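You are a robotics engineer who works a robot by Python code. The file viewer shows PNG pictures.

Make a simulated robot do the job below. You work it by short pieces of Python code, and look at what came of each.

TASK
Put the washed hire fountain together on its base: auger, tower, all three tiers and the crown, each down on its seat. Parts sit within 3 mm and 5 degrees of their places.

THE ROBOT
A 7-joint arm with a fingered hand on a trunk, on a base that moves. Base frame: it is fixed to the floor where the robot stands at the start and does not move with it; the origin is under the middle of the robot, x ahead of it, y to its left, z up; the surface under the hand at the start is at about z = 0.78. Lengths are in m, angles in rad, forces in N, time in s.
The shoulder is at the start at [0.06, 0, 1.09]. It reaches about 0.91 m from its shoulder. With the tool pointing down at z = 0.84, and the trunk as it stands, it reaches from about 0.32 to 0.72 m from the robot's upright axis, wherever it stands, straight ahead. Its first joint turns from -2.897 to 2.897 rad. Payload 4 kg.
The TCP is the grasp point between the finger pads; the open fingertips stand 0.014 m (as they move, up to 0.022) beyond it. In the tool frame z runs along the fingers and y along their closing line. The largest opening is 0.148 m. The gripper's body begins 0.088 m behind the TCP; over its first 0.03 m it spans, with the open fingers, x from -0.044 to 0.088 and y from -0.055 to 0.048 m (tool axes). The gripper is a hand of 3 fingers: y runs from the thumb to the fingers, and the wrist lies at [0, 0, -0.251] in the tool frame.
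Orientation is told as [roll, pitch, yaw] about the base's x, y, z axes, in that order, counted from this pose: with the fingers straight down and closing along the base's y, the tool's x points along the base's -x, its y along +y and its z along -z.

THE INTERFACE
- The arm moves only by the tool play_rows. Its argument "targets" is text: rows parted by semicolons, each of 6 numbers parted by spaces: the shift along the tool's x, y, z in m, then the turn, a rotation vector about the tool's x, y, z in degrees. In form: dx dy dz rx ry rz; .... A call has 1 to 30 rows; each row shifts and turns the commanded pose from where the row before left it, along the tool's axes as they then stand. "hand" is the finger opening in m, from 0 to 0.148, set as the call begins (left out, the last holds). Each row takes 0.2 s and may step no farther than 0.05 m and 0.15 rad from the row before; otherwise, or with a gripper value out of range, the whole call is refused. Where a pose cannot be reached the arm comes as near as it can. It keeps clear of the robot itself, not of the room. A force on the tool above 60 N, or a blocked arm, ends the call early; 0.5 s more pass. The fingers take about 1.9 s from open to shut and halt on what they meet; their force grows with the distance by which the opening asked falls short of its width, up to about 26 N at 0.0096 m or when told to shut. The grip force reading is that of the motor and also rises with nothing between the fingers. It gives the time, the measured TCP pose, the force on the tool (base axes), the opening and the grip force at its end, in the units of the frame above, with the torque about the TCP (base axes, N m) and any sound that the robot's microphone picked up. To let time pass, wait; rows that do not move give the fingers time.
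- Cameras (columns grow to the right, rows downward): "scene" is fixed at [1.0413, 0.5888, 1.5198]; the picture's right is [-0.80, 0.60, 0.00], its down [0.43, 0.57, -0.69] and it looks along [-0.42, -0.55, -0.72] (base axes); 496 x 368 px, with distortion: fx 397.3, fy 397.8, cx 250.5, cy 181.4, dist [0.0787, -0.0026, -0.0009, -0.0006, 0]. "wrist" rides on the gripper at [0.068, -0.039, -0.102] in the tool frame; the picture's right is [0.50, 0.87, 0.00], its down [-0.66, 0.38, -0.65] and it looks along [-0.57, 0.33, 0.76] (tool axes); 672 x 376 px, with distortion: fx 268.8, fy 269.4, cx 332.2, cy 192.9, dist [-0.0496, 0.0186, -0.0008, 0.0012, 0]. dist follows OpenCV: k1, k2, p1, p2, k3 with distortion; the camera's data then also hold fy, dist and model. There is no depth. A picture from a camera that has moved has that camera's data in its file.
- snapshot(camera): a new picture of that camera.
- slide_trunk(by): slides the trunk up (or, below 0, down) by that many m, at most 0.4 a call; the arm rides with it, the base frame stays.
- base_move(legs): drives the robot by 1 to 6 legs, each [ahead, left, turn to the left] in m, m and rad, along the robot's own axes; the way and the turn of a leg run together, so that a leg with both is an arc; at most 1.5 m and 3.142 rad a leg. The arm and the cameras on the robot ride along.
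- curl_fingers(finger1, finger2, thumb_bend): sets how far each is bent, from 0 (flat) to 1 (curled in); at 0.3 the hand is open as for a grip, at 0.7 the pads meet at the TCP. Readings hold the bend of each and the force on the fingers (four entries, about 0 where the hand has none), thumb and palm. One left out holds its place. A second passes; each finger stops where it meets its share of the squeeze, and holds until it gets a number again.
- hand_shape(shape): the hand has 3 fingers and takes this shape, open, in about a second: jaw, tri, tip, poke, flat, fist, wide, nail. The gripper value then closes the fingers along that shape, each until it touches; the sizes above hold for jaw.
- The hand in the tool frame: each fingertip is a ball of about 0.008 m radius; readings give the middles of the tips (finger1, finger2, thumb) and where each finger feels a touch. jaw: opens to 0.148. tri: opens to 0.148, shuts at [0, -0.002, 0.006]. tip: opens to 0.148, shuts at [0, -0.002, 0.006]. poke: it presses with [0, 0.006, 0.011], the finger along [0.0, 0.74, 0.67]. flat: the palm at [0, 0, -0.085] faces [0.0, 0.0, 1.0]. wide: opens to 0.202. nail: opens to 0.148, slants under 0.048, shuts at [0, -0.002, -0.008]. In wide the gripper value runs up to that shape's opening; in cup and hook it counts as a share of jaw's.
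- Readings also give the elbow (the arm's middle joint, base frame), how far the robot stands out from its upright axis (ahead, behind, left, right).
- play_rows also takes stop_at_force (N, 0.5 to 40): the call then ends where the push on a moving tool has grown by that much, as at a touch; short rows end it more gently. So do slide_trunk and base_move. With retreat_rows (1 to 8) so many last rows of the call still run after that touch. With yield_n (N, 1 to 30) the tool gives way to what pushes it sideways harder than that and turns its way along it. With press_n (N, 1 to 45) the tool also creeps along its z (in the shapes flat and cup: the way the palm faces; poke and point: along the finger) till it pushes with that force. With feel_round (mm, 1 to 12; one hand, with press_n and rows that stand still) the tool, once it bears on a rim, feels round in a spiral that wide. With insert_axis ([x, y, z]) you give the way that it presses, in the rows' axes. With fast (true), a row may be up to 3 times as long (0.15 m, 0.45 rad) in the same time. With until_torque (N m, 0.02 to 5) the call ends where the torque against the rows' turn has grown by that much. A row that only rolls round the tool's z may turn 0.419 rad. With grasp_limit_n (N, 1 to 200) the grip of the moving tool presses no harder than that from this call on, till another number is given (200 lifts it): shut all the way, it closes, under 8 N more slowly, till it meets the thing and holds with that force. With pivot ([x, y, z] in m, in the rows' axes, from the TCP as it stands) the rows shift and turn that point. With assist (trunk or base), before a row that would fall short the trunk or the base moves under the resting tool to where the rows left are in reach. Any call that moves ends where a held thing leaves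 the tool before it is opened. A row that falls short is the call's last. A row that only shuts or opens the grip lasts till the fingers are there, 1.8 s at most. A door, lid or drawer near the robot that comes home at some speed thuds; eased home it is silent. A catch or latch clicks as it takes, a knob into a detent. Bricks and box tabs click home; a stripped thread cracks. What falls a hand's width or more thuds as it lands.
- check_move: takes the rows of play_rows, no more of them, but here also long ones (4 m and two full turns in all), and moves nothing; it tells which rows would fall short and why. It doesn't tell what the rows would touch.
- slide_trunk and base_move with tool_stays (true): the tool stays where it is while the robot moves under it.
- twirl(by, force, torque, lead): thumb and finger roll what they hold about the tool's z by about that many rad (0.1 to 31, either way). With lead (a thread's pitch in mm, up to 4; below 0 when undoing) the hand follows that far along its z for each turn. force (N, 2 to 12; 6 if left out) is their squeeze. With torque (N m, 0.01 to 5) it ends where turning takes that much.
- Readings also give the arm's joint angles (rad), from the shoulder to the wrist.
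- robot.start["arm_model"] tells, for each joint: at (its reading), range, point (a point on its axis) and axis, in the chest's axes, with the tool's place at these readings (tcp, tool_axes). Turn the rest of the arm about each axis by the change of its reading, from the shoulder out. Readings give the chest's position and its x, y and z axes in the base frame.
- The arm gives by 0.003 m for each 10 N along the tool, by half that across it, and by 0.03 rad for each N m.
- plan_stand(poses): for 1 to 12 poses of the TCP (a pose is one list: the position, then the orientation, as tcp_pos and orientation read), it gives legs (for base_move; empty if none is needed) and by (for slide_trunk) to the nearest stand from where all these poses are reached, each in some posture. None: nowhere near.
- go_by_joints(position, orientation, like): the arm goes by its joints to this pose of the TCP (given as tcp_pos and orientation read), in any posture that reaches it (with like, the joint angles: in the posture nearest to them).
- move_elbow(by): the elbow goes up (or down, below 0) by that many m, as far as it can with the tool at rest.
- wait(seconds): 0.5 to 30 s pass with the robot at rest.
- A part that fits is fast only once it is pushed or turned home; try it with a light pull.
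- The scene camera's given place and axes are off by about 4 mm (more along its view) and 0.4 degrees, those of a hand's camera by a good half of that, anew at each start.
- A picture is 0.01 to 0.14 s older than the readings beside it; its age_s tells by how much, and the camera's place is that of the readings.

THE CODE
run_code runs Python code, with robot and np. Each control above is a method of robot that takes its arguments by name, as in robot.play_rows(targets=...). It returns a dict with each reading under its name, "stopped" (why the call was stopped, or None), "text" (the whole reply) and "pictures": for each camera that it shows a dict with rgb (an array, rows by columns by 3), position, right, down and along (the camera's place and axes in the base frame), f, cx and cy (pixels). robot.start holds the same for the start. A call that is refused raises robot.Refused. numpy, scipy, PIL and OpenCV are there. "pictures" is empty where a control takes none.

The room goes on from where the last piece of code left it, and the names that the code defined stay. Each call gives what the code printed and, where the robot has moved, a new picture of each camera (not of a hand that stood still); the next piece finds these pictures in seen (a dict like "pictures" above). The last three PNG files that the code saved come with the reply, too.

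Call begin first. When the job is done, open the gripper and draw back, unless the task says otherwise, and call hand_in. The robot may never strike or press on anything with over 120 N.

Request:
begin()

```text
The code runs in /workdir/runs/start0.
clock: 0.0
tcp_pos: [0.3954, 0.1355, 1.158]
orientation: [-0.002, 0.0, 0.0]
force: [0.4, 0.0, 1.0]
moment: [0.01, -0.02, 0.01]
finger_gap: 0.148
gripper_force: 0.0
shape: jaw
bend: [0.3, 0.3, 0.3]
finger forces: [0.0, 0.0, 0.0, 0.0, 0.1, 0.0]
fingertips: [[0.071, 0.0408, 0.0054], [-0.0714, 0.0414, 0.0061], [0.0007, -0.0817, 0.0059]]
joint angles: [-0.168, 0.0, 0.22, 1.738, 0.0, 1.403, -1.185]
elbow: [0.0958, 0.0141, 1.4271]
trunk travel left (down, up): [-0.525, 0.065]
robot x, y, heading: [-0.0026, -0.0008, -0.001]
stands out: [0.477, 0.285, 0.325, 0.261]
chest position: [-0.0007, -0.0003, 1.0885]
chest axes: [[1.0, 0.0, 0.0], [0.0, 1.0, -0.0001], [0.0, 0.0001, 1.0]]
at 0 s; pictures: scene, wrist
```

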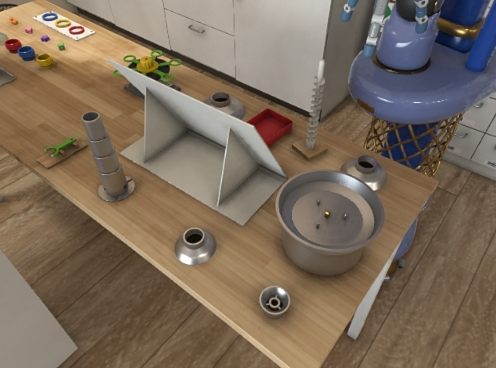

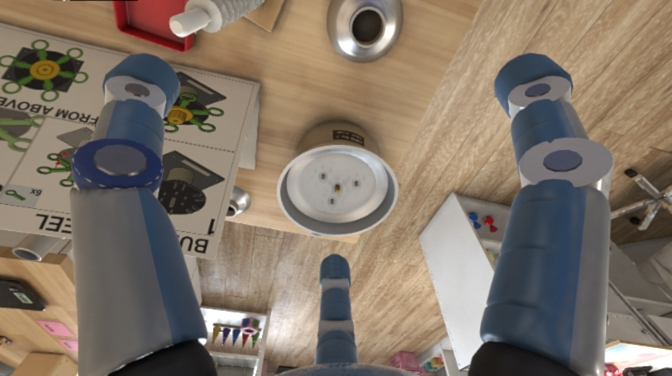

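```python
import cv2, numpy as np
from PIL import Image
print(robot.start.keys())
for k,v in robot.start['pictures'].items():
    print(k,{a:(b if a!='rgb' else b.shape) for a,b in v.items()})
print(robot.start['arm_model'])
def save(img,name,scale=1,crop=None):
    if crop is not None:
        x0,y0,x1,y1=crop; img=img[y0:y1,x0:x1]
    img=cv2.resize(img,None,fx=scale,fy=scale,interpolation=cv2.INTER_CUBIC)
    Image.fromarray(img).save(name)
S0=robot.start['pictures']['scene'];W0=robot.start['pictures']['wrist']
save(S0['rgb'],'a.png',3)
save(W0['rgb'],'b.png',2.3)
```

```text
dict_keys(['stopped', 'text', 'clock', 'tcp_pos', 'orientation', 'force', 'moment', 'finger_gap', 'gripper_force', 'shape', 'bend', 'finger forces', 'fingertips', 'joint angles', 'elbow', 'trunk travel left (down, up)', 'robot x, y, heading', 'stands out', 'chest position', 'chest axes', 'pictures', 'arm_model'])
scene {'position': array([1.0413, 0.5888, 1.5198]), 'right': array([-0.798 ,  0.6027,  0.    ]), 'down': array([ 0.4342,  0.575 , -0.6935]), 'along': array([-0.4179, -0.5534, -0.7205]), 'f': 397.3, 'cx': 250.5, 'cy': 181.4, 'fy': 397.8, 'dist': array([ 0.0787, -0.0026, -0.0009, -0.0006,  0.    ]), 'model': 'radial', 'age_s': 0.051, 'rgb': (368, 496, 3)}
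wrist {'position': array([0.3258, 0.0961, 1.2607]), 'right': array([-4.999e-01,  8.661e-01, -1.000e-04]), 'down': array([0.6548, 0.378 , 0.6545]), 'along': array([ 0.5669,  0.3271, -0.756 ]), 'f': 268.8, 'cx': 332.2, 'cy': 192.9, 'fy': 269.4, 'dist': array([-0.0496,  0.0186, -0.0008,  0.0012,  0.    ]), 'model': 'radial', 'age_s': 0.024, 'rgb': (376, 672, 3)}
{'at': [-0.1672, -0.00035, 0.21921, 1.73782, 0.0, 1.40394, -1.18438], 'range': [[-2.86234, 2.86234], [-1.46608, 2.05949], [-2.56563, 2.56563], [0.03491, 2.56563], [-2.86234, 2.86234], [-2.00713, 2.00713], [-3.00197, 3.00197]], 'point': [[0.06, -0.0001, -0.1617], [0.06, -0.0001, 0.0002], [0.06, -0.0001, 0.1012], [0.0937, 0.0136, 0.3368], [0.1938, 0.0544, 0.3556], [0.3947, 0.1361, 0.3191], [0.3947, 0.1361, 0.2491]], 'axis': [[0.0, 0.0001, -1.0], [-0.1664, 0.9861, 0.0001], [-0.0003, -0.0001, 1.0], [-0.3769, 0.9263, 0.0], [0.9134, 0.3717, -0.166], [-0.3769, 0.9263, 0.0], [0.0001, 0.0001, -1.0]], 'slides': [False, False, False, False, False, False, False], 'tcp': [0.3947, 0.1361, 0.0684], 'tool_axes': [[-1.0, 0.0, -0.0001], [0.0, 1.0, 0.0001], [0.0001, 0.0001, -1.0]]}
at 0 s; pictures: a.png, b.png
```

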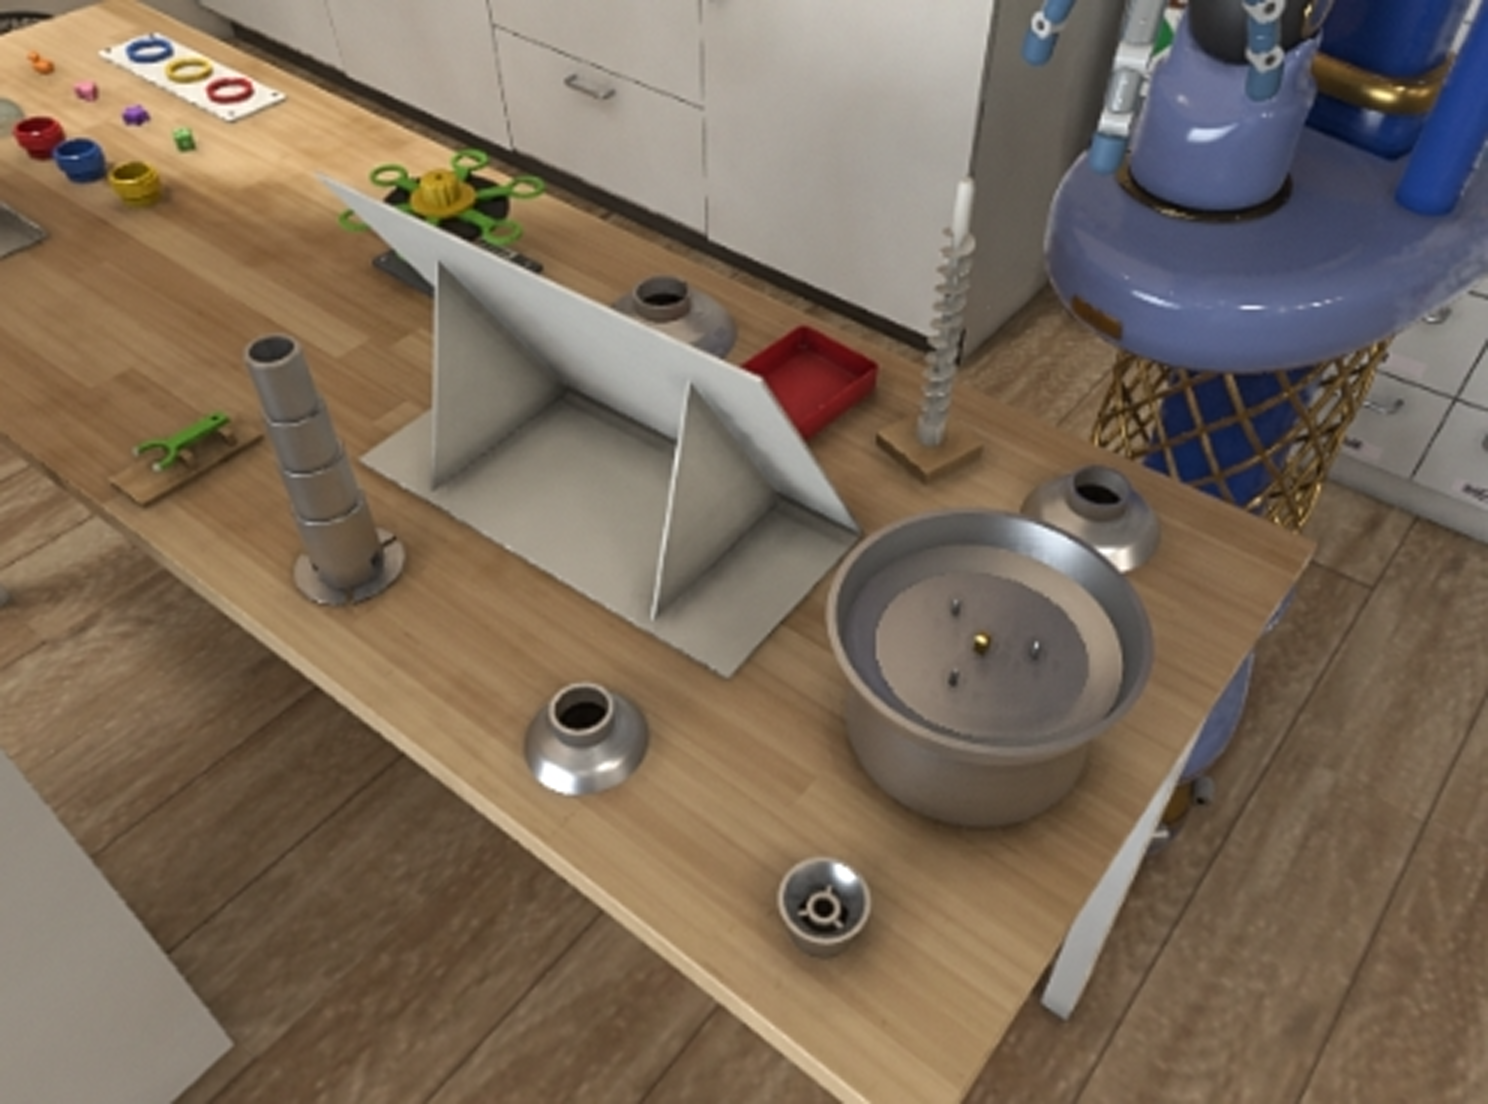

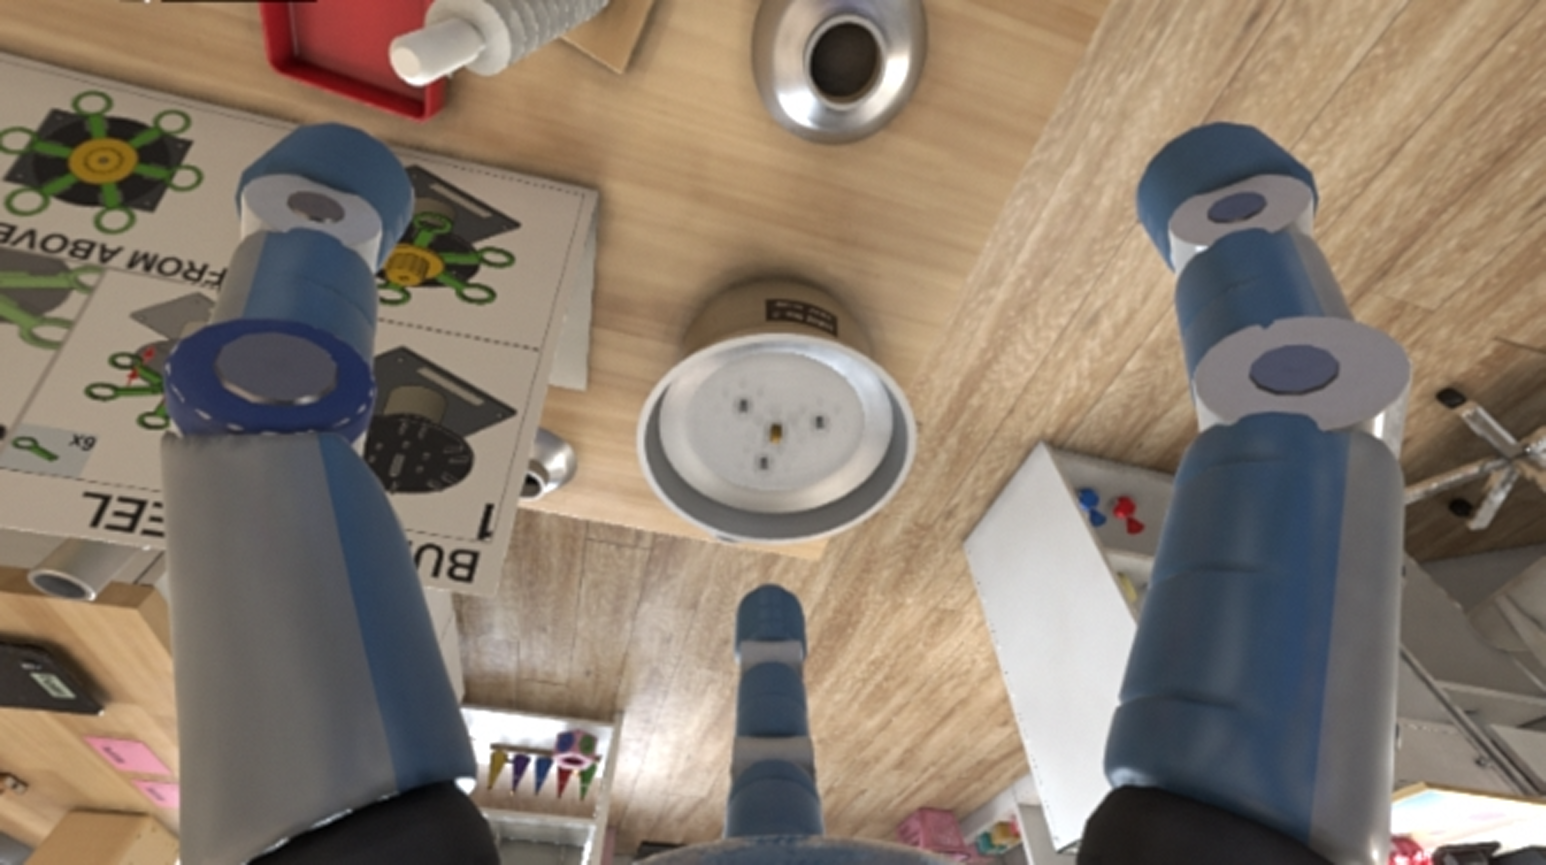

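```python
from scipy.spatial.transform import Rotation as Rot
from scipy.optimize import least_squares
np.set_printoptions(precision=4,suppress=True,linewidth=150)
def KK(c): return np.array([[c['f'],0,c['cx']],[0,c['fy'],c['cy']],[0,0,1.]])
def RC(c):
    M=np.array([c['right'],c['down'],c['along']],float).T
    u,s,vt=np.linalg.svd(M); return u@vt
def ray(c,uv):
    p=cv2.undistortPointsIter(np.array([[uv]],float),KK(c),np.array(c['dist'],float),None,None,(cv2.TERM_CRITERIA_COUNT|cv2.TERM_CRITERIA_EPS,50,1e-10))[0,0]
    d=RC(c)@np.array([p[0],p[1],1]); return np.array(c['position'],float),d/np.linalg.norm(d)
def proj(c,P):
    P=np.atleast_2d(np.array(P,float))
    Q=(P-c['position'])@RC(c)
    x=Q[:,0]/Q[:,2];y=Q[:,1]/Q[:,2];k1,k2,p1,p2,k3=c['dist']
    r2=x*x+y*y;f=1+k1*r2+k2*r2**2+k3*r2**3
    xd=x*f+2*p1*x*y+p2*(r2+2*x*x);yd=y*f+p1*(r2+2*y*y)+2*p2*x*y
    return np.stack([c['f']*xd+c['cx'],c['fy']*yd+c['cy']],1)
def onz(c,uv,z):
    o,d=ray(c,uv);return o+d*(z-o[2])/d[2]
def tri(obs):
    A=np.zeros((3,3));b=np.zeros(3)
    for c,uv in obs:
        o,d=ray(c,uv);M=np.eye(3)-np.outer(d,d);A+=M;b+=M@o
    P=np.linalg.solve(A,b)
    return P,[np.round(proj(c,P)[0]-uv,1) for c,uv in obs]
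def px(u,v,s,x0=0,y0=0): return np.array([(u+0.5)/s-0.5+x0,(v+0.5)/s-0.5+y0])
for n,uv in dict(tower=(350,568),tA=(586,745),tB=(1092,530),tC=(672,330),crown=(825,925),aug=(930,455),base=(968,735),corner1=(1312,545),edge2=(960,1100),edge3=(845,1100),edge4=(0,435),edge5=(60,0),sign1=(727,677),sign2=(860,535),sign3=(362,460)).items():
    print(n,onz(S0,px(*uv,3),0.78))
print('pin',tri([(S0,px(982,640,3)),(W0,px(776,432,2.3))]))
print('augtop',tri([(S0,px(966,182,3)),(W0,px(405,62,2.3))]))
print('tB top',tri([(S0,px(1098,487,3)),(W0,px(843,60,2.3))]))
print('tower top',tri([(S0,px(273,350,3)),(W0,px(60,583,2.3))]))
print('sign top',tri([(S0,px(760,378,3)),(W0,px(497,595,2.3))]))
print('stud',tri([(S0,px(1036,648,3)),(W0,px(820,422,2.3))]))
print('stud',tri([(S0,px(956,605,3)),(W0,px(743,405,2.3))]))
print('stud',tri([(S0,px(954,677,3)),(W0,px(763,463,2.3))]))
```

```text
tower [ 0.8974 -0.1615  0.78  ]
tA [0.8339 0.1099 0.78  ]
tB [0.3663 0.1835 0.78  ]
tC [ 0.4922 -0.2769  0.78  ]
crown [0.7823 0.3248 0.78  ]
aug [0.4111 0.0273 0.78  ]
base [0.6022 0.2737 0.78  ]
corner1 [0.2336 0.3066 0.78  ]
edge2 [0.7874 0.4552 0.78  ]
edge3 [0.8416 0.4148 0.78  ]
edge4 [ 1.0772 -0.505   0.78  ]
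edge5 [ 0.7516 -1.4405  0.78  ]
sign1 [0.7137 0.1221 0.78  ]
sign2 [0.5303 0.067  0.78  ]
sign3 [ 0.8324 -0.2811  0.78  ]
pin (array([0.597 , 0.2636, 0.8775]), [array([-0.2, -0.1]), array([ 0.3, -0. ])])
augtop (array([0.4069, 0.0188, 1.0497]), [array([-0.2, -0.1]), array([ 0.7, -0. ])])
tB top (array([0.3595, 0.1724, 0.819 ]), [array([-0.3, -0. ]), array([ 0.6, -0.1])])
tower top (array([ 0.8945, -0.1684,  0.999 ]), [array([-0.1, -0.1]), array([ 0.2, -0.1])])
sign top (array([0.6724, 0.1098, 1.0441]), [array([0.5, 0.4]), array([-0.9,  0.3])])
stud (array([0.5715, 0.2898, 0.8758]), [array([-0.4, -0.1]), array([ 0.5, -0. ])])
stud (array([0.5876, 0.2283, 0.8755]), [array([-0.3, -0.1]), array([ 0.3, -0. ])])
stud (array([0.6334, 0.2733, 0.8747]), [array([-0.6, -0.2]), array([ 0.6, -0.1])])
at 0 s; pictures: none, as the robot has not moved
```

```python
R0=np.diag([-1.,1,-1])
def Rof(o): return Rot.from_euler('xyz',o).as_matrix()@R0
def oof(R): return Rot.from_matrix(R@R0.T).as_euler('xyz')
ST={'r':robot.start}
def upd(r):
    ST['r']=r; return r
def cur(): 
    r=ST['r'];return np.array(r['tcp_pos'],float),Rof(r['orientation'])
def mkrows(p0,Ra,p1,Rb,step=0.04,astep=0.12,n=None):
    rv=Rot.from_matrix(Ra.T@Rb).as_rotvec()
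    if n is None: n=max(1,int(np.ceil(max(np.linalg.norm(p1-p0)/step,np.linalg.norm(rv)/astep))))
    rows=[];R=Ra.copy();dR=Rot.from_rotvec(rv/n).as_matrix()
    for i in range(n):
        d=R.T@((p1-p0)/n);rows.append(list(d)+list(np.degrees(rv/n)));R=R@dR
    return rows
def txt(rows): return '; '.join(' '.join('%.6f'%x for x in r) for r in rows)
def brief(r):
    print('t',r.get('clock'),'pos',np.array(r['tcp_pos']),'ori',np.array(r['orientation']),'F',r['force'],'M',r['moment'],'gap',r['finger_gap'],'gf',r['gripper_force'],'stopped',r['stopped'])
def goto(p=None,o=None,step=0.04,astep=0.12,quiet=False,**kw):
    p0,Ra=cur()
    p1=p0 if p is None else np.array(p,float)
    Rb=Ra if o is None else (np.array(o) if np.shape(o)==(3,3) else Rof(o))
    rows=mkrows(p0,Ra,p1,Rb,step,astep)
    for i in range(0,len(rows),30):
        r=upd(robot.play_rows(targets=txt(rows[i:i+30]),**kw))
        if r['stopped']: break
    if not quiet or r['stopped']: brief(r)
    return r
def chk(p,o=None):
    p0,Ra=cur();Rb=Ra if o is None else (np.array(o) if np.shape(o)==(3,3) else Rof(o))
    rows=mkrows(p0,Ra,np.array(p,float),Rb,0.1,0.3)
    r=robot.check_move(targets=txt(rows));print(r['text']);return r
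PICS={}
def snap(name,cam='wrist'):
    r=robot.snapshot(camera=cam);c=r['pictures'][cam]
    c['tcp']=np.array(ST['r']['tcp_pos'],float);c['ori']=np.array(ST['r']['orientation'],float)
    PICS[name]=c;return c
r=robot.snapshot(camera='wrist');print(r.keys());print(r['text'])
chk([0.50,0.2,1.10],[0,0,0])
chk([0.55,0.25,1.05],[0,0,0])
for P in ([0.597,0.264,1.37],[0.597,0.264,1.15],[0.8945,-0.168,0.98],[0.407,0.019,1.03],[0.407,0.019,1.2]):
    print(P,robot.plan_stand(poses=[P+[0,0,0]]))
```

```text
dict_keys(['stopped', 'text', 'taken', 'pictures'])
taken
every row is in reach
fingertips at the last pose, as now bent (base frame): [[0.428, 0.242, 1.094], [0.57, 0.242, 1.094], [0.499, 0.119, 1.094]]
every row is in reach
fingertips at the last pose, as now bent (base frame): [[0.478, 0.292, 1.045], [0.62, 0.292, 1.045], [0.549, 0.169, 1.044]]
[0.597, 0.264, 1.37] {'stopped': None, 'text': 'legs: None\nby: None', 'legs': None, 'by': None, 'pictures': {}}
[0.597, 0.264, 1.15] {'stopped': None, 'text': 'legs: [[0.15, 0.0, 0.0]]\nby: 0.0', 'legs': [[0.15, 0.0, 0.0]], 'by': 0.0, 'pictures': {}}
[0.8945, -0.168, 0.98] {'stopped': None, 'text': 'legs: [[0.375, -0.225, 0.0], [0.0, 0.0, 0.262]]\nby: -0.2', 'legs': [[0.375, -0.225, 0.0], [0.0, 0.0, 0.262]], 'by': -0.2, 'pictures': {}}
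[0.407, 0.019, 1.03] {'stopped': None, 'text': 'legs: []\nby: 0.0', 'legs': [], 'by': 0.0, 'pictures': {}}
[0.407, 0.019, 1.2] {'stopped': None, 'text': 'legs: []\nby: 0.0', 'legs': [], 'by': 0.0, 'pictures': {}}
at 0 s; pictures: scene, wrist
```

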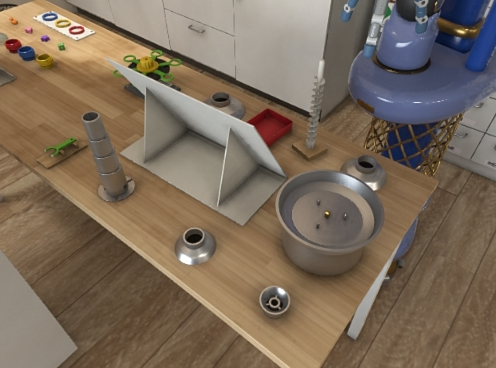

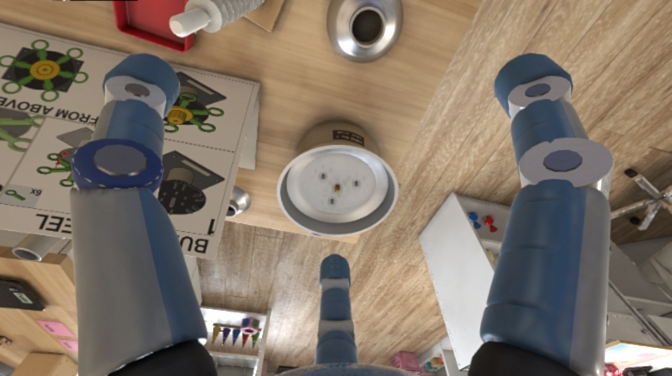

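```python
snap('w0');snap('s0','scene')
goto([0.53,0.25,1.15],[0,0,0])
snap('w1')
goto([0.56,0.25,1.0],[0,0,0])
c=snap('w2')
save(c['rgb'],'a.png',2.3)
print(proj(c,[0.597,0.2636,0.8775]))
u,v=proj(c,[0.597,0.2636,0.8775])[0].astype(int)
save(c['rgb'],'b.png',7,(u-80,v-60,u+80,v+60));print(u-80,v-60)
```

```text
t 1.5 pos [0.5283 0.2504 1.149 ] ori [-0.003  0.003 -0.002] F [-0.4, -0.4, 1.0] M [0.03, -0.01, 0.06] gap 0.148 gf 0.0 stopped None
t 2.8 pos [0.5612 0.2512 1.0009] ori [ 0.002  0.002 -0.001] F [-0.8, 0.6, 0.6] M [0.01, 0.01, -0.03] gap 0.148 gf 0.0 stopped None
[[322.2522 126.8698]]
242 66
at 3 s; pictures: scene, wrist, a.png, b.png
```

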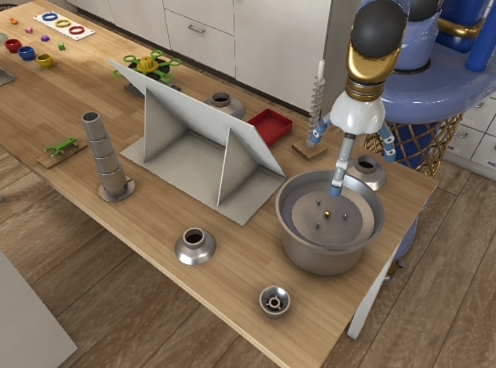

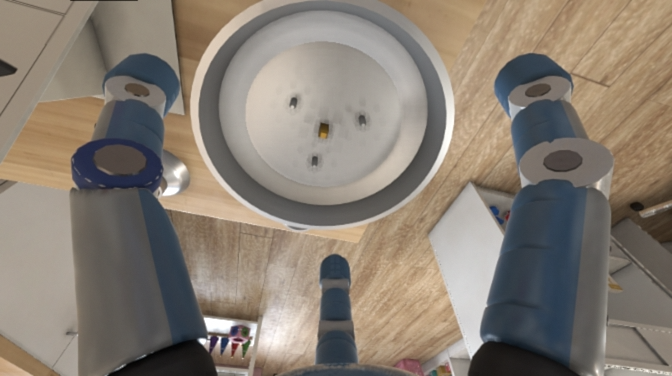

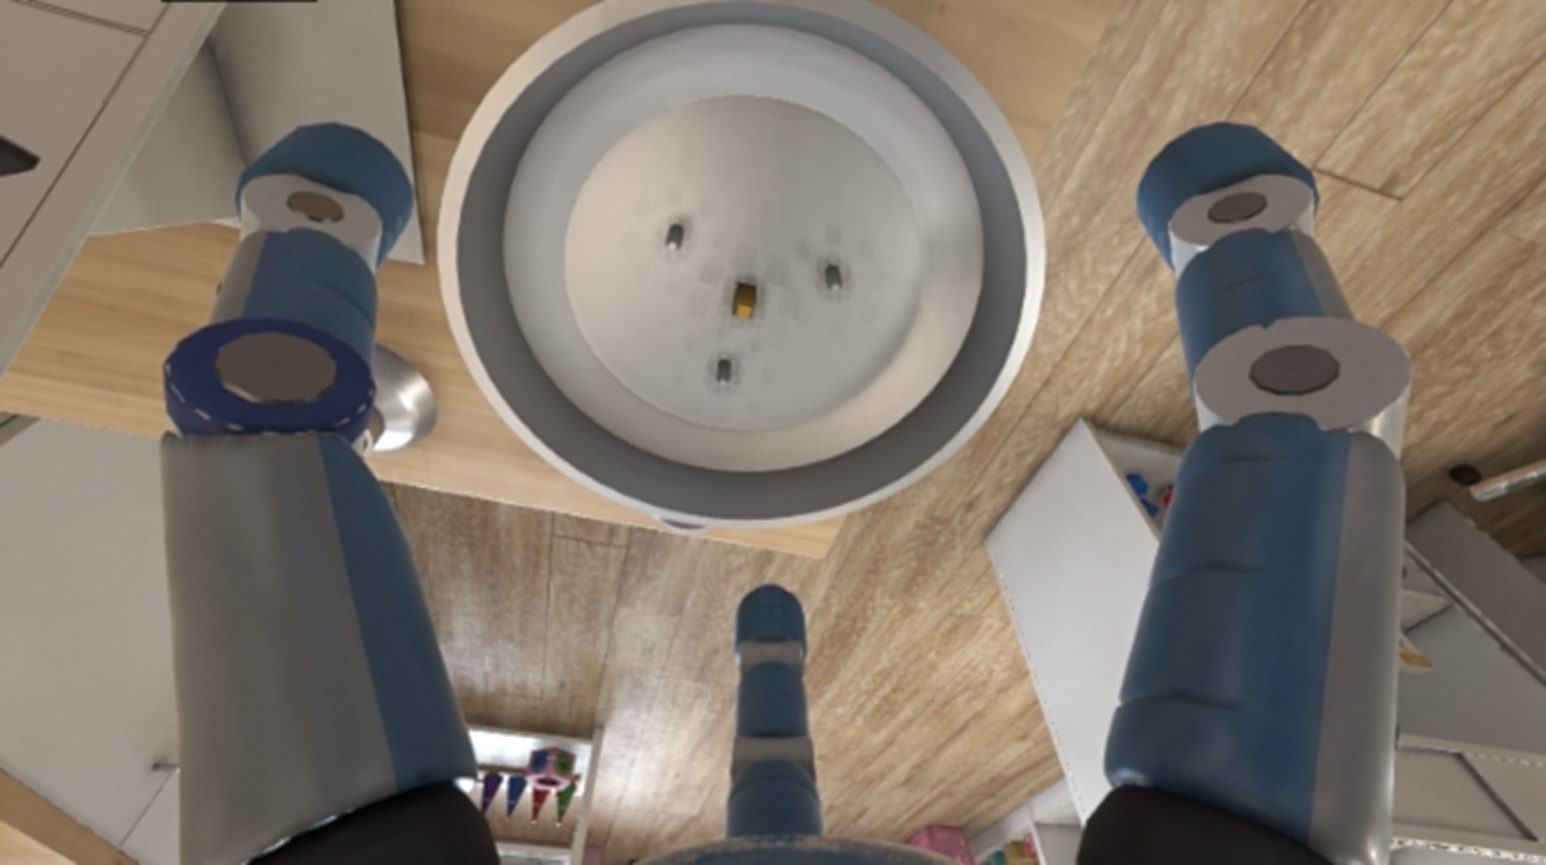

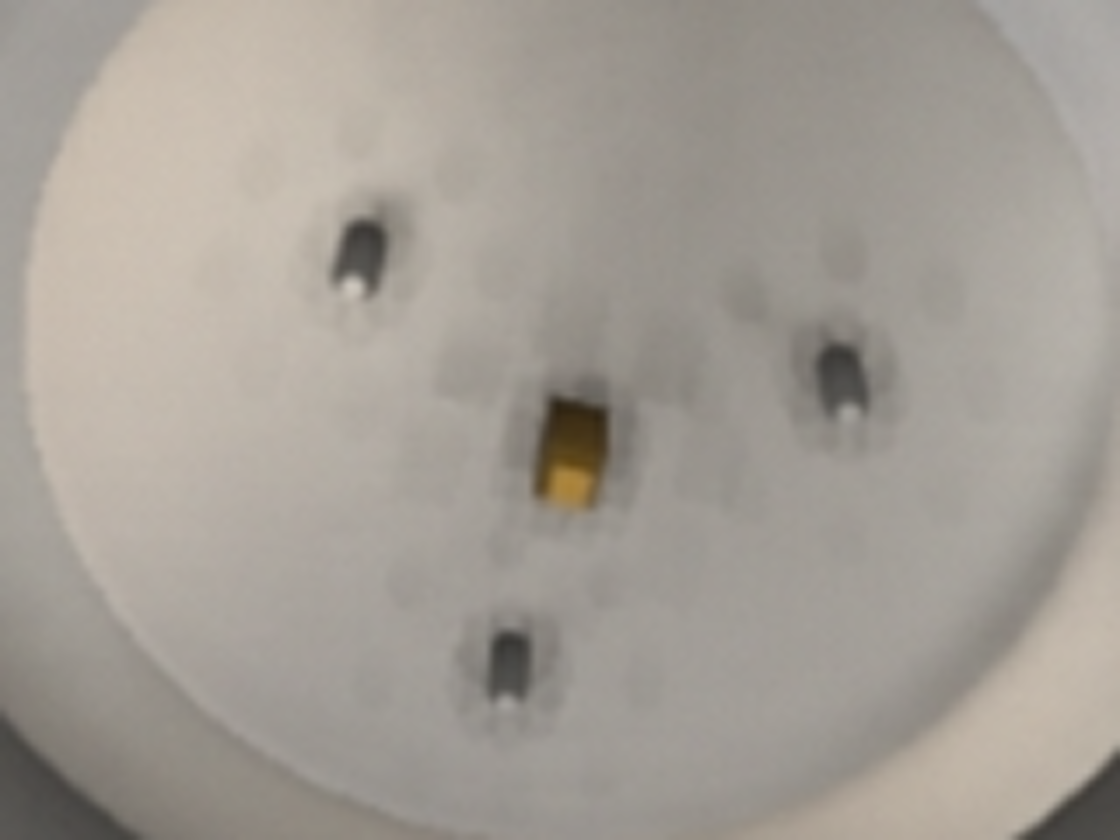

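```python
goto([0.575,0.275,1.03],[0,0,0])
for i,y in enumerate([0.8,1.6,0,-0.8,-1.6,-2.4,-3.1]):
    r=goto([0.575,0.275,1.03],[0,0,y]);snap('cal%d'%i);print(r['joint angles'])
def mosaic(names,fn,cols=2,scale=1):
    ims=[PICS[n]['rgb'] if isinstance(n,str) else n for n in names]
    while len(ims)%cols: ims.append(np.zeros_like(ims[0]))
    M=np.vstack([np.hstack(ims[i:i+cols]) for i in range(0,len(ims),cols)]);save(M,fn,scale)
mosaic(['cal%d'%i for i in range(7)],'a.png')
```

```text
t 3.7 pos [0.5744 0.2751 1.0298] ori [ 0.002  0.001 -0.001] F [-1.2, 0.7, -0.8] M [0.01, -0.02, 0.01] gap 0.148 gf 0.0 stopped None
t 5.4 pos [0.5742 0.2748 1.0304] ori [-0.001 -0.003  0.805] F [-0.4, 0.2, -0.7] M [0.01, -0.03, 0.01] gap 0.148 gf 0.1 stopped None
[-0.293, 0.787, 0.405, 1.009, -0.29, 1.391, -1.737]
t 7.2 pos [0.577  0.2748 1.0293] ori [-0.001  0.     1.603] F [0.9, -0.6, -0.2] M [0.05, -0.02, -0.02] gap 0.148 gf 0.1 stopped None
[-0.223, 0.82, 0.557, 1.0, -0.4, 1.415, -2.484]
t 10.5 pos [0.5755 0.2758 1.0315] ori [-0.002  0.    -0.006] F [-0.8, -0.1, 0.6] M [0.0, -0.03, -0.02] gap 0.148 gf 0.0 stopped None
[-0.368, 0.775, 0.251, 0.998, -0.18, 1.386, -0.983]
t 12.3 pos [0.5763 0.2756 1.0289] ori [ 0.004 -0.003 -0.796] F [0.2, 0.4, -1.3] M [-0.03, -0.04, -0.04] gap 0.148 gf 0.0 stopped None
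[-0.442, 0.763, 0.101, 1.007, -0.073, 1.37, -0.246]
t 14.2 pos [0.5735 0.2736 1.0321] ori [-0.001 -0.001 -1.605] F [0.5, 0.2, 1.2] M [-0.03, 0.01, -0.01] gap 0.148 gf 0.0 stopped None
[-0.517, 0.757, -0.052, 1.011, 0.037, 1.375, 0.506]
t 16.1 pos [0.5758 0.275  1.0294] ori [-0.006 -0.001 -2.401] F [0.7, -0.1, 0.5] M [-0.02, 0.01, -0.02] gap 0.148 gf 0.1 stopped None
[-0.588, 0.777, -0.201, 0.993, 0.147, 1.388, 1.246]
t 17.6 pos [0.5753 0.2747 1.0296] ori [ 0.007  0.003 -3.101] F [0.2, -0.8, -0.5] M [-0.04, 0.02, -0.02] gap 0.148 gf 0.1 stopped None
[-0.66, 0.782, -0.337, 1.007, 0.232, 1.386, 1.902]
at 18 s; pictures: scene, wrist, a.png
```

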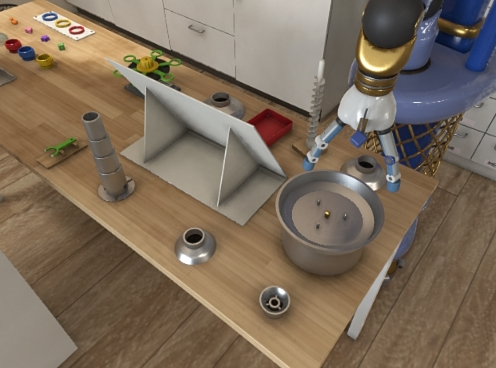

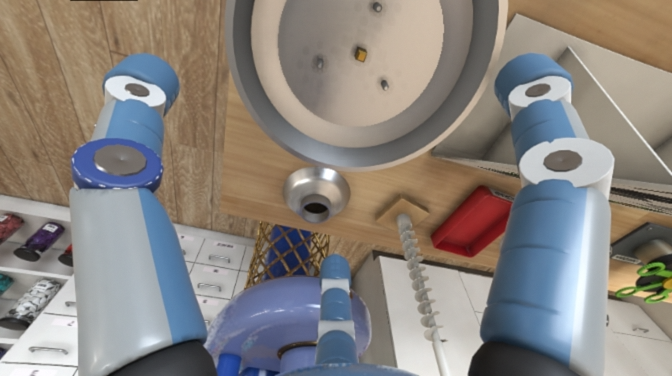

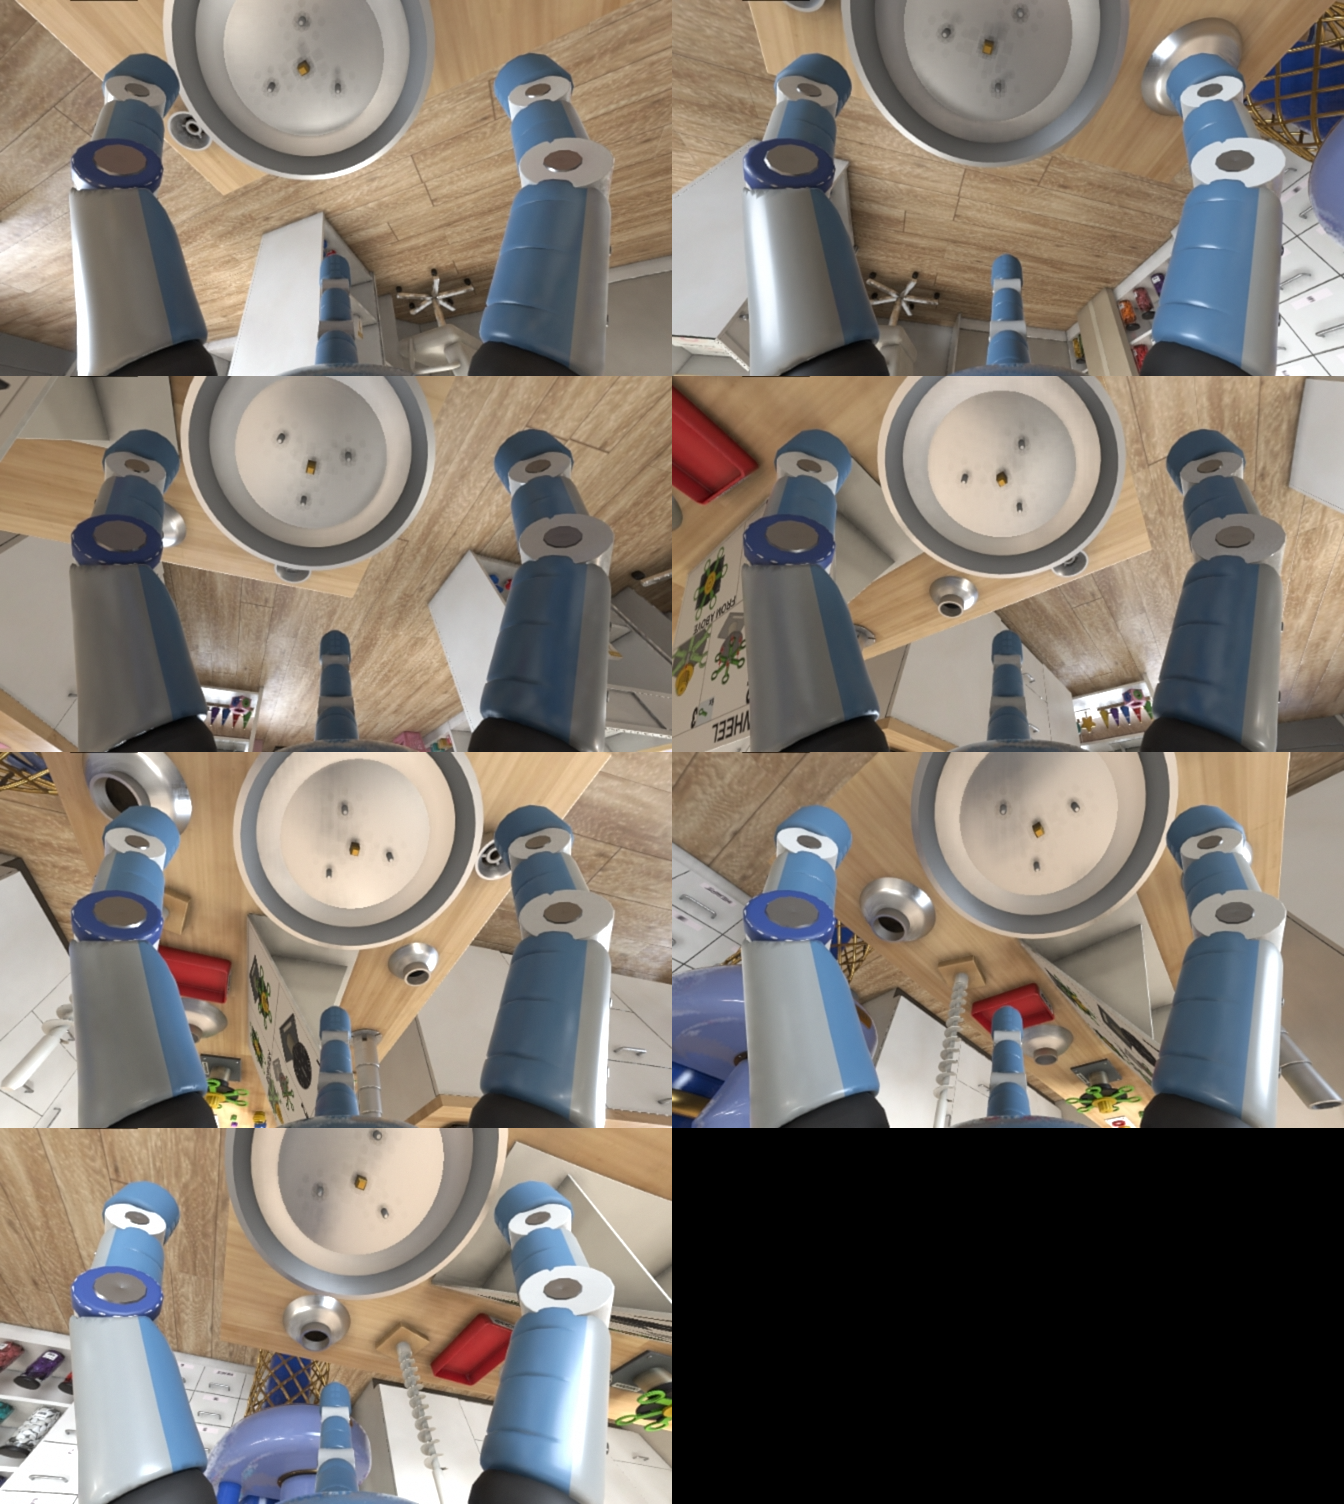

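```python
PICS['w0']['tcp']=np.array(robot.start['tcp_pos']);PICS['w0']['ori']=np.array(robot.start['orientation'])
views=['w0','w1','w2']+['cal%d'%i for i in range(7)]
for n in views:
    c=PICS[n];R=Rof(c['ori']);print(n,R.T@(c['position']-c['tcp']),Rot.from_matrix(R.T@RC(c)).as_rotvec())
# pin centroid
obs=[]
for n in views:
    c=PICS[n];u,v=proj(c,[0.597,0.2636,0.8775])[0]
    im=c['rgb'].astype(float);u0,v0=int(u)-15,int(v)-15
    p=im[v0:v0+30,u0:u0+30];s=(p[...,0]-p[...,2])/(p[...,0]+p[...,2]+1)
    m=np.clip(s-0.25,0,0.15);yy,xx=np.mgrid[:30,:30]
    obs.append((c,np.array([u0+(m*xx).sum()/m.sum(),v0+(m*yy).sum()/m.sum()])))
print(tri(obs))
def circ(C,r,n=120,a0=0,a1=2*np.pi):
    a=np.linspace(a0,a1,n,endpoint=False);return np.stack([C[0]+r*np.cos(a),C[1]+r*np.sin(a),np.full(n,C[2])],1)
c=PICS['w2']
for z in (0.865,0.87):
    print('floor',[np.round(np.linalg.norm(onz(c,px(*uv,2.3),z)[:2]-[0.597,0.2636]),4) for uv in [(566,270),(922,250),(745,96),(745,429)]])
for z in (0.90,0.91,0.92,0.93):
    print('rim',z,[np.round(np.linalg.norm(onz(c,px(*uv,2.3),z)[:2]-[0.597,0.2636]),4) for uv in [(439,250),(1046,250),(760,527),(610,0),(890,0)]])
```

```text
w0 [ 0.0696 -0.0396 -0.1026] [-0.6478 -0.3722  1.0013]
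w1 [ 0.0692 -0.0399 -0.1026] [-0.6451 -0.3708  1.0005]
w2 [ 0.0691 -0.0386 -0.1036] [-0.6481 -0.3715  0.9981]
cal0 [ 0.068  -0.0383 -0.102 ] [-0.6453 -0.3739  1.0016]
cal1 [ 0.0701 -0.039  -0.1021] [-0.6468 -0.3733  1.0011]
cal2 [ 0.0691 -0.0401 -0.1006] [-0.6465 -0.3754  0.9996]
cal3 [ 0.0695 -0.0416 -0.103 ] [-0.6435 -0.372   1.0017]
cal4 [ 0.0677 -0.0401 -0.1016] [-0.6446 -0.3715  1.0016]
cal5 [ 0.0679 -0.0408 -0.102 ] [-0.6478 -0.3732  0.9996]
cal6 [ 0.068  -0.041  -0.1017] [-0.6443 -0.372   0.9988]
(array([0.6011, 0.2642, 0.8725]), [array([-0.5, -0.5]), array([-0.2,  1.3]), array([-2.5, -2.3]), array([-2.1, -0.2]), array([-1.5,  2.6]), array([-0.7,  1.2]), array([-0.1,  1.1]), array([-0.9, -0.9]), array([-2. , -0.4]), array([-2.4,  1.4])])
floor [np.float64(0.0733), np.float64(0.0741), np.float64(0.0686), np.float64(0.0812)]
floor [np.float64(0.0718), np.float64(0.0732), np.float64(0.0696), np.float64(0.0771)]
rim 0.9 [np.float64(0.1083), np.float64(0.1106), np.float64(0.1154), np.float64(0.105), np.float64(0.1084)]
rim 0.91 [np.float64(0.1043), np.float64(0.1072), np.float64(0.1041), np.float64(0.1051), np.float64(0.1085)]
rim 0.92 [np.float64(0.1005), np.float64(0.104), np.float64(0.0928), np.float64(0.1053), np.float64(0.1086)]
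rim 0.93 [np.float64(0.0972), np.float64(0.1012), np.float64(0.0816), np.float64(0.1056), np.float64(0.1087)]
at 18 s; pictures: none, as the robot has not moved
```

```python
from scipy.ndimage import map_coordinates,gaussian_filter
def handmask():
    m=np.zeros((376,672),np.uint8)
    for poly in ([(100,70),(120,50),(160,50),(183,80),(168,130),(168,185),(195,260),(212,340),(225,376),(70,376),(66,160),(92,135)],[(490,80),(510,50),(550,50),(577,80),(582,135),(618,155),(615,376),(465,376),(478,310),(515,185),(508,125)],[(316,255),(335,250),(353,258),(360,360),(400,376),(270,376),(312,360)]):
        cv2.fillPoly(m,[np.array(poly,np.int32)],1)
    return m>0
HM=handmask()
def edgepts(c,P,w=4,mask=None,minmag=4,pol=0,closed=True):
    uv=proj(c,P);t=np.gradient(uv,axis=0);t/=np.linalg.norm(t,axis=1)[:,None];nn=np.stack([t[:,1],-t[:,0]],1)
    im=gaussian_filter(c['rgb'].astype(float),(0.6,0.6,0));H,W=im.shape[:2]
    s=np.arange(-w,w+.01,0.25);out=[];idx=[]
    for i,(p,n_,t_) in enumerate(zip(uv,nn,t)):
        if not(w+2<p[0]<W-w-3 and w+2<p[1]<H-w-3):continue
        if mask is not None and mask[int(p[1]),int(p[0])]:continue
        prof=0
        for k in(-1,0,1):
            q=p+s[:,None]*n_+k*t_
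            prof=prof+np.stack([map_coordinates(im[...,j],[q[:,1],q[:,0]],order=1) for j in range(3)],1)/3
        g=np.gradient(prof,s,axis=0);g=gaussian_filter(g,(2,0))
        mag=np.linalg.norm(g,axis=1)/1.73 if pol==0 else pol*g.mean(1)
        j=np.argmax(mag)
        if j==0 or j==len(s)-1 or mag[j]<minmag:continue
        d=0.5*(mag[j-1]-mag[j+1])/(mag[j-1]-2*mag[j]+mag[j+1])*0.25
        out.append(p+(s[j]+d)*n_);idx.append(i)
    return np.array(out).reshape(-1,2),np.array(idx,int)
def rays(c,uv):
    p=cv2.undistortPointsIter(np.array(uv,float).reshape(-1,1,2),KK(c),np.array(c['dist'],float),None,None,(cv2.TERM_CRITERIA_COUNT|cv2.TERM_CRITERIA_EPS,20,1e-9))[:,0]
    return np.c_[p,np.ones(len(p))]@RC(c).T
def circres(c,uv,C,r):
    d=rays(c,uv);o=c['position'];Q=o+d*((C[2]-o[2])/d[:,2])[:,None]
    a=np.arctan2(Q[:,1]-C[1],Q[:,0]-C[0])
    f=lambda a:np.stack([C[0]+r*np.cos(a),C[1]+r*np.sin(a),np.full(len(a),C[2])],1)
    p=proj(c,f(a));t=proj(c,f(a+0.01))-proj(c,f(a-0.01));t/=np.linalg.norm(t,axis=1)[:,None]
    return (uv-p)[:,0]*t[:,1]-(uv-p)[:,1]*t[:,0]
def overlay(c,curves,fn,scale=3,crop=None,pts=None,ret=False):
    img=c['rgb'];x0=y0=0
    if crop is not None:
        x0,y0,x1,y1=[int(a) for a in crop];x0=max(x0,0);y0=max(y0,0);img=img[y0:y1,x0:x1]
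    img=cv2.resize(img,None,fx=scale,fy=scale,interpolation=cv2.INTER_CUBIC).copy()
    cols=[(255,0,0),(0,255,0),(0,200,255),(255,0,255),(255,255,0)]
    for k,P in enumerate(curves):
        q=(proj(c,P)-[x0,y0]+0.5)*scale-0.5
        for a in q:
            if abs(a).max()<1e4: cv2.circle(img,(int(round(a[0])),int(round(a[1]))),1,cols[k%5],-1)
    if pts is not None:
        for a in (np.array(pts)-[x0,y0]+0.5)*scale-0.5: cv2.circle(img,(int(round(a[0])),int(round(a[1]))),1,(255,255,0),-1)
    if ret:return img
    Image.fromarray(img).save(fn)
C0=np.array([0.6011,0.2642])
cv=[circ([*C0,0.867],0.073),circ([*C0,0.908],0.107),circ([*C0,0.908],0.101)]
ims=[overlay(PICS[n],cv,None,2,(150,0,520,250),ret=True) for n in ['w1','w2','cal0','cal2','cal4','cal6']]
mosaic(ims,'a.png')
```

```text
at 18 s; pictures: a.png
```

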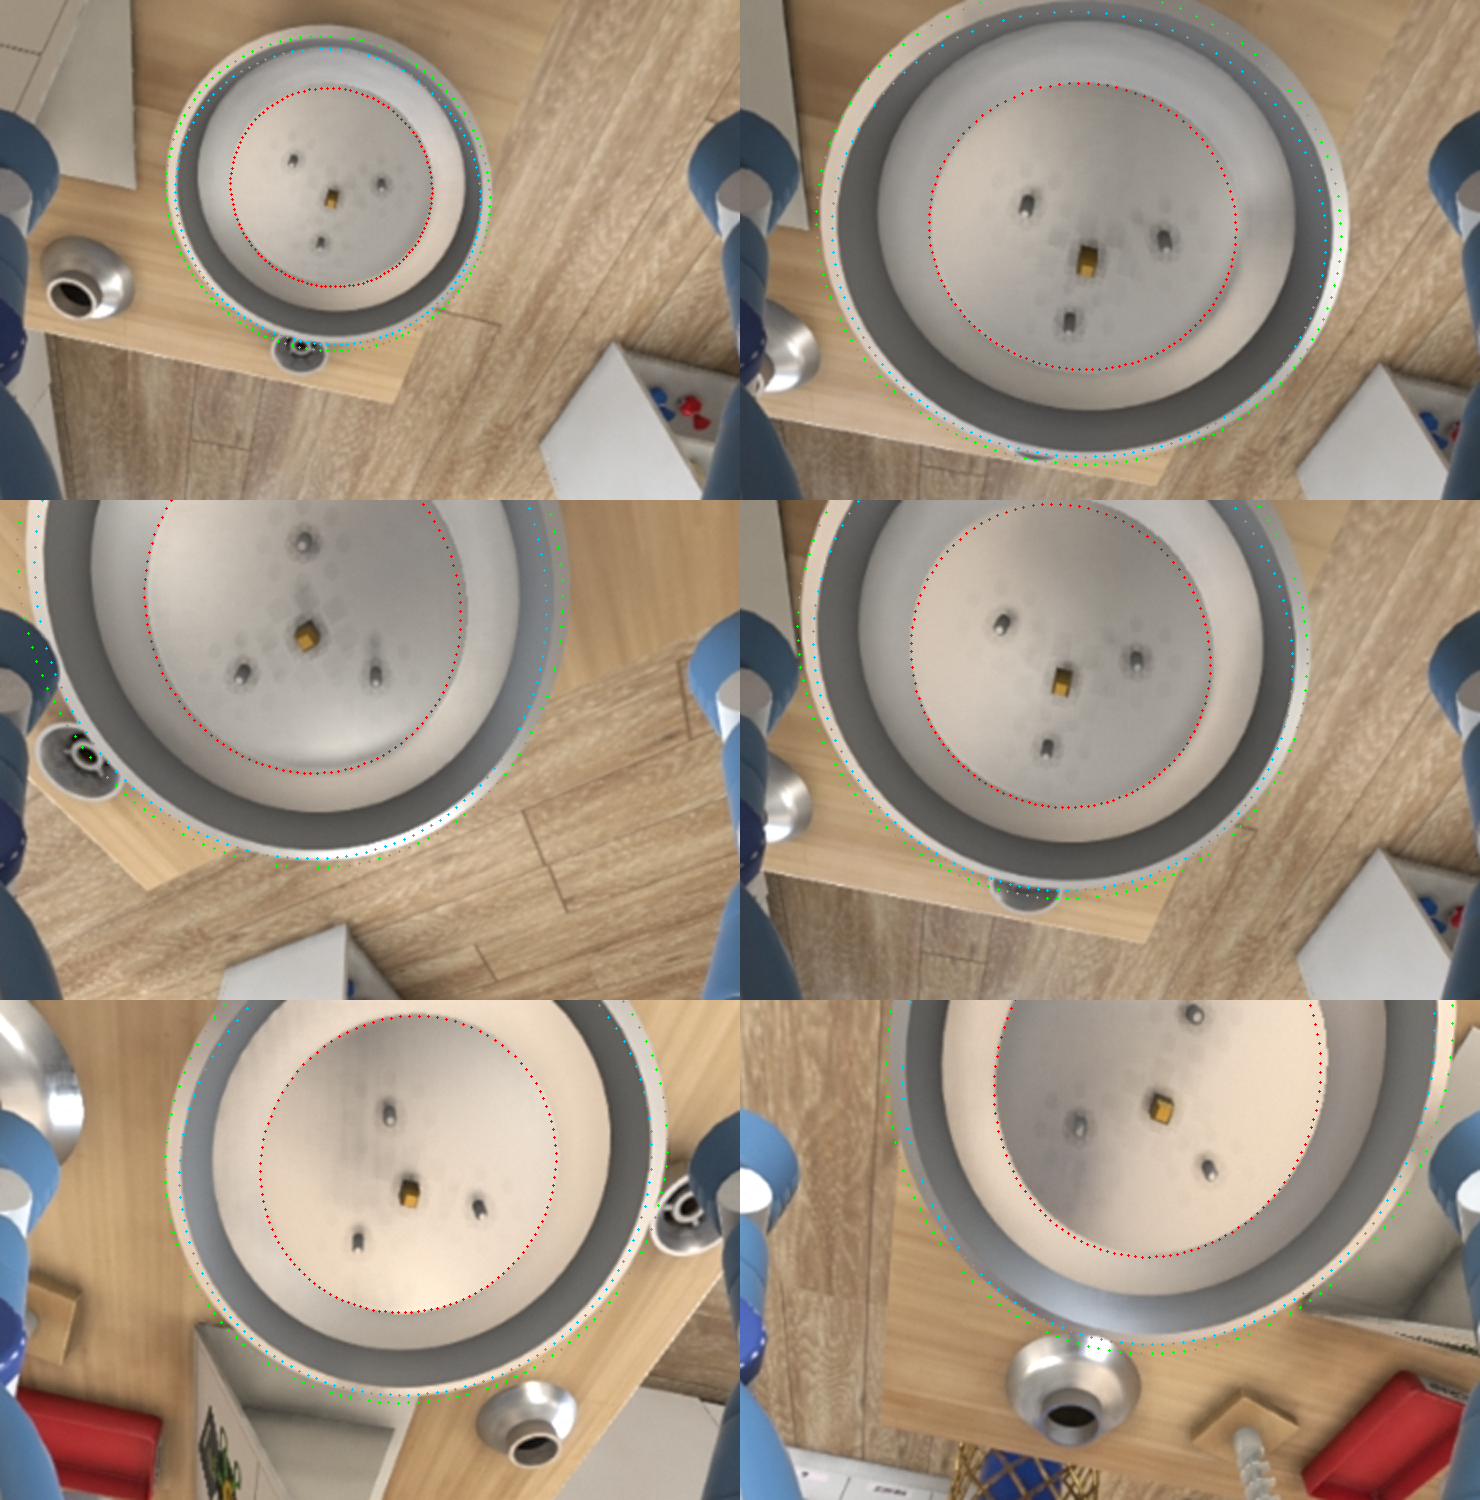

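```python
MT=np.mean([Rof(PICS[n]['ori']).T@(PICS[n]['position']-PICS[n]['tcp']) for n in views],0)
MR=Rot.from_matrix([Rof(PICS[n]['ori']).T@RC(PICS[n]) for n in views]).mean().as_matrix()
print(MT,MR)
def withpose(c,p,Rc):
    d=dict(c);d['position']=np.array(p);d['right'],d['down'],d['along']=Rc.T;return d
def camof(c,src,x=np.zeros(6),e=np.zeros(6)):
    Rt=Rof(c['ori']);pt=c['tcp']
    Rg=RC(c)@MR.T;pg=c['position']-Rg@MT
    if src=='cam':Rt,pt=Rg,pg
    elif src=='avg':Rt=Rot.from_matrix([Rt,Rg]).mean().as_matrix();pt=(pt+pg)/2
    Rt=Rot.from_rotvec(e[3:]).as_matrix()@Rt;pt=pt+e[:3]
    return withpose(c,pt+Rt@(MT+x[:3]),Rt@Rot.from_rotvec(x[3:]).as_matrix()@MR)
# find the wall edges by radial profiles about the pin
def wall_edges(c,pinuv):
    g=gaussian_filter(c['rgb'].astype(float).mean(2),0.6)
    A=[];B=[]
    Pin=proj(c,circ([*C0,0.872],0.082,90));Pout=proj(c,circ([*C0,0.904],0.111,90))
    for a,b in zip(Pin,Pout):
        if min(a[1],b[1])<2 or HM[int(b[1]),int(b[0])]:continue
        L=np.linalg.norm(b-a);s=np.arange(0,L,0.25);q=a+s[:,None]*(b-a)/L
        pr=map_coordinates(g,[q[:,1],q[:,0]],order=1);d=gaussian_filter(np.gradient(pr,s),2)
        i=np.argmin(d[:int(len(s)*0.7)]);j=i+np.argmax(d[i:])
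        if d[i]<-8:A.append(q[i])
        if d[j]>8 and j<len(s)-1:B.append(q[j])
    return np.array(A),np.array(B)
ED={n:wall_edges(PICS[n],None) for n in views}
PIN={n:o[1] for n,o in zip(views,obs)}
def res(p,src,per=False):
    out=[]
    for k,n in enumerate(views):
        e=p[13+6*k:19+6*k] if per else np.zeros(6)
        c=camof(PICS[n],src,p[:6],e)
        out+=[circres(c,ED[n][0],[p[6],p[7],p[8]],p[9]),circres(c,ED[n][1],[p[6],p[7],p[10]],p[11]),(proj(c,[p[6],p[7],p[12]])[0]-PIN[n])]
        if per: out.append(e/np.array([.0008]*3+[.002]*3)*0.5)
    out.append(p[:6]/np.array([.003]*3+[.005]*3)*0.5)
    return np.concatenate(out)
p0=np.r_[np.zeros(6),C0,0.875,0.093,0.903,0.102,0.8725]
for src in('cam','tcp','avg'):
    s=least_squares(res,p0,args=(src,),loss='soft_l1',f_scale=0.5,x_scale=0.001);print(src,np.median(abs(s.fun)),s.x)
s=least_squares(res,np.r_[s.x,np.zeros(60)],args=('cam',True),loss='soft_l1',f_scale=0.5,x_scale=0.001,max_nfev=15);print(np.median(abs(s.fun)),s.x[:13]);print(s.x[13:].reshape(-1,6))
```

```text
[ 0.0688 -0.0399 -0.1022] [[ 0.5004 -0.6548 -0.5665]
 [ 0.8658  0.3783  0.3275]
 [-0.0002 -0.6543  0.7562]]
cam 0.39193017820300446 [-0.0042 -0.0014  0.0247 -0.0086 -0.0027 -0.0037  0.5997  0.2641  0.8608  0.0913  0.8849  0.0993  0.8614]
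tcp 0.32052519132708096 [-0.003  -0.0012  0.0005 -0.003  -0.0052 -0.0101  0.6013  0.264   0.8805  0.0929  0.9052  0.101   0.8813]
avg 0.2401752238597228 [-0.0039 -0.0014  0.0264 -0.0069 -0.0041 -0.0072  0.6004  0.2641  0.858   0.0918  0.8823  0.0998  0.8587]
0.09144620039853962 [-0.0026 -0.0008  0.0016 -0.0049 -0.0043 -0.0019  0.6005  0.2639  0.8794  0.0929  0.9041  0.1009  0.8805]
[[-0.0002  0.0001 -0.0003 -0.0005  0.0009  0.0003]
 [-0.0001  0.0002  0.0002  0.0002 -0.0004  0.0001]
 [-0.0002 -0.0012 -0.0021 -0.0015  0.0012 -0.0002]
 [ 0.0006 -0.0011  0.0003 -0.0004 -0.0009 -0.0001]
 [-0.0006  0.0006  0.0004  0.0016  0.0004  0.    ]
 [ 0.0001 -0.0001  0.0006  0.0005  0.0003 -0.    ]
 [ 0.0012  0.0002 -0.0005 -0.0003 -0.0008  0.0001]
 [ 0.0001  0.0009  0.      0.0006 -0.0004  0.0001]
 [-0.      0.0002 -0.0003  0.0003  0.0001  0.    ]
 [-0.0005 -0.0003  0.0002 -0.003   0.0006 -0.0001]]
at 18 s; pictures: none, as the robot has not moved
```

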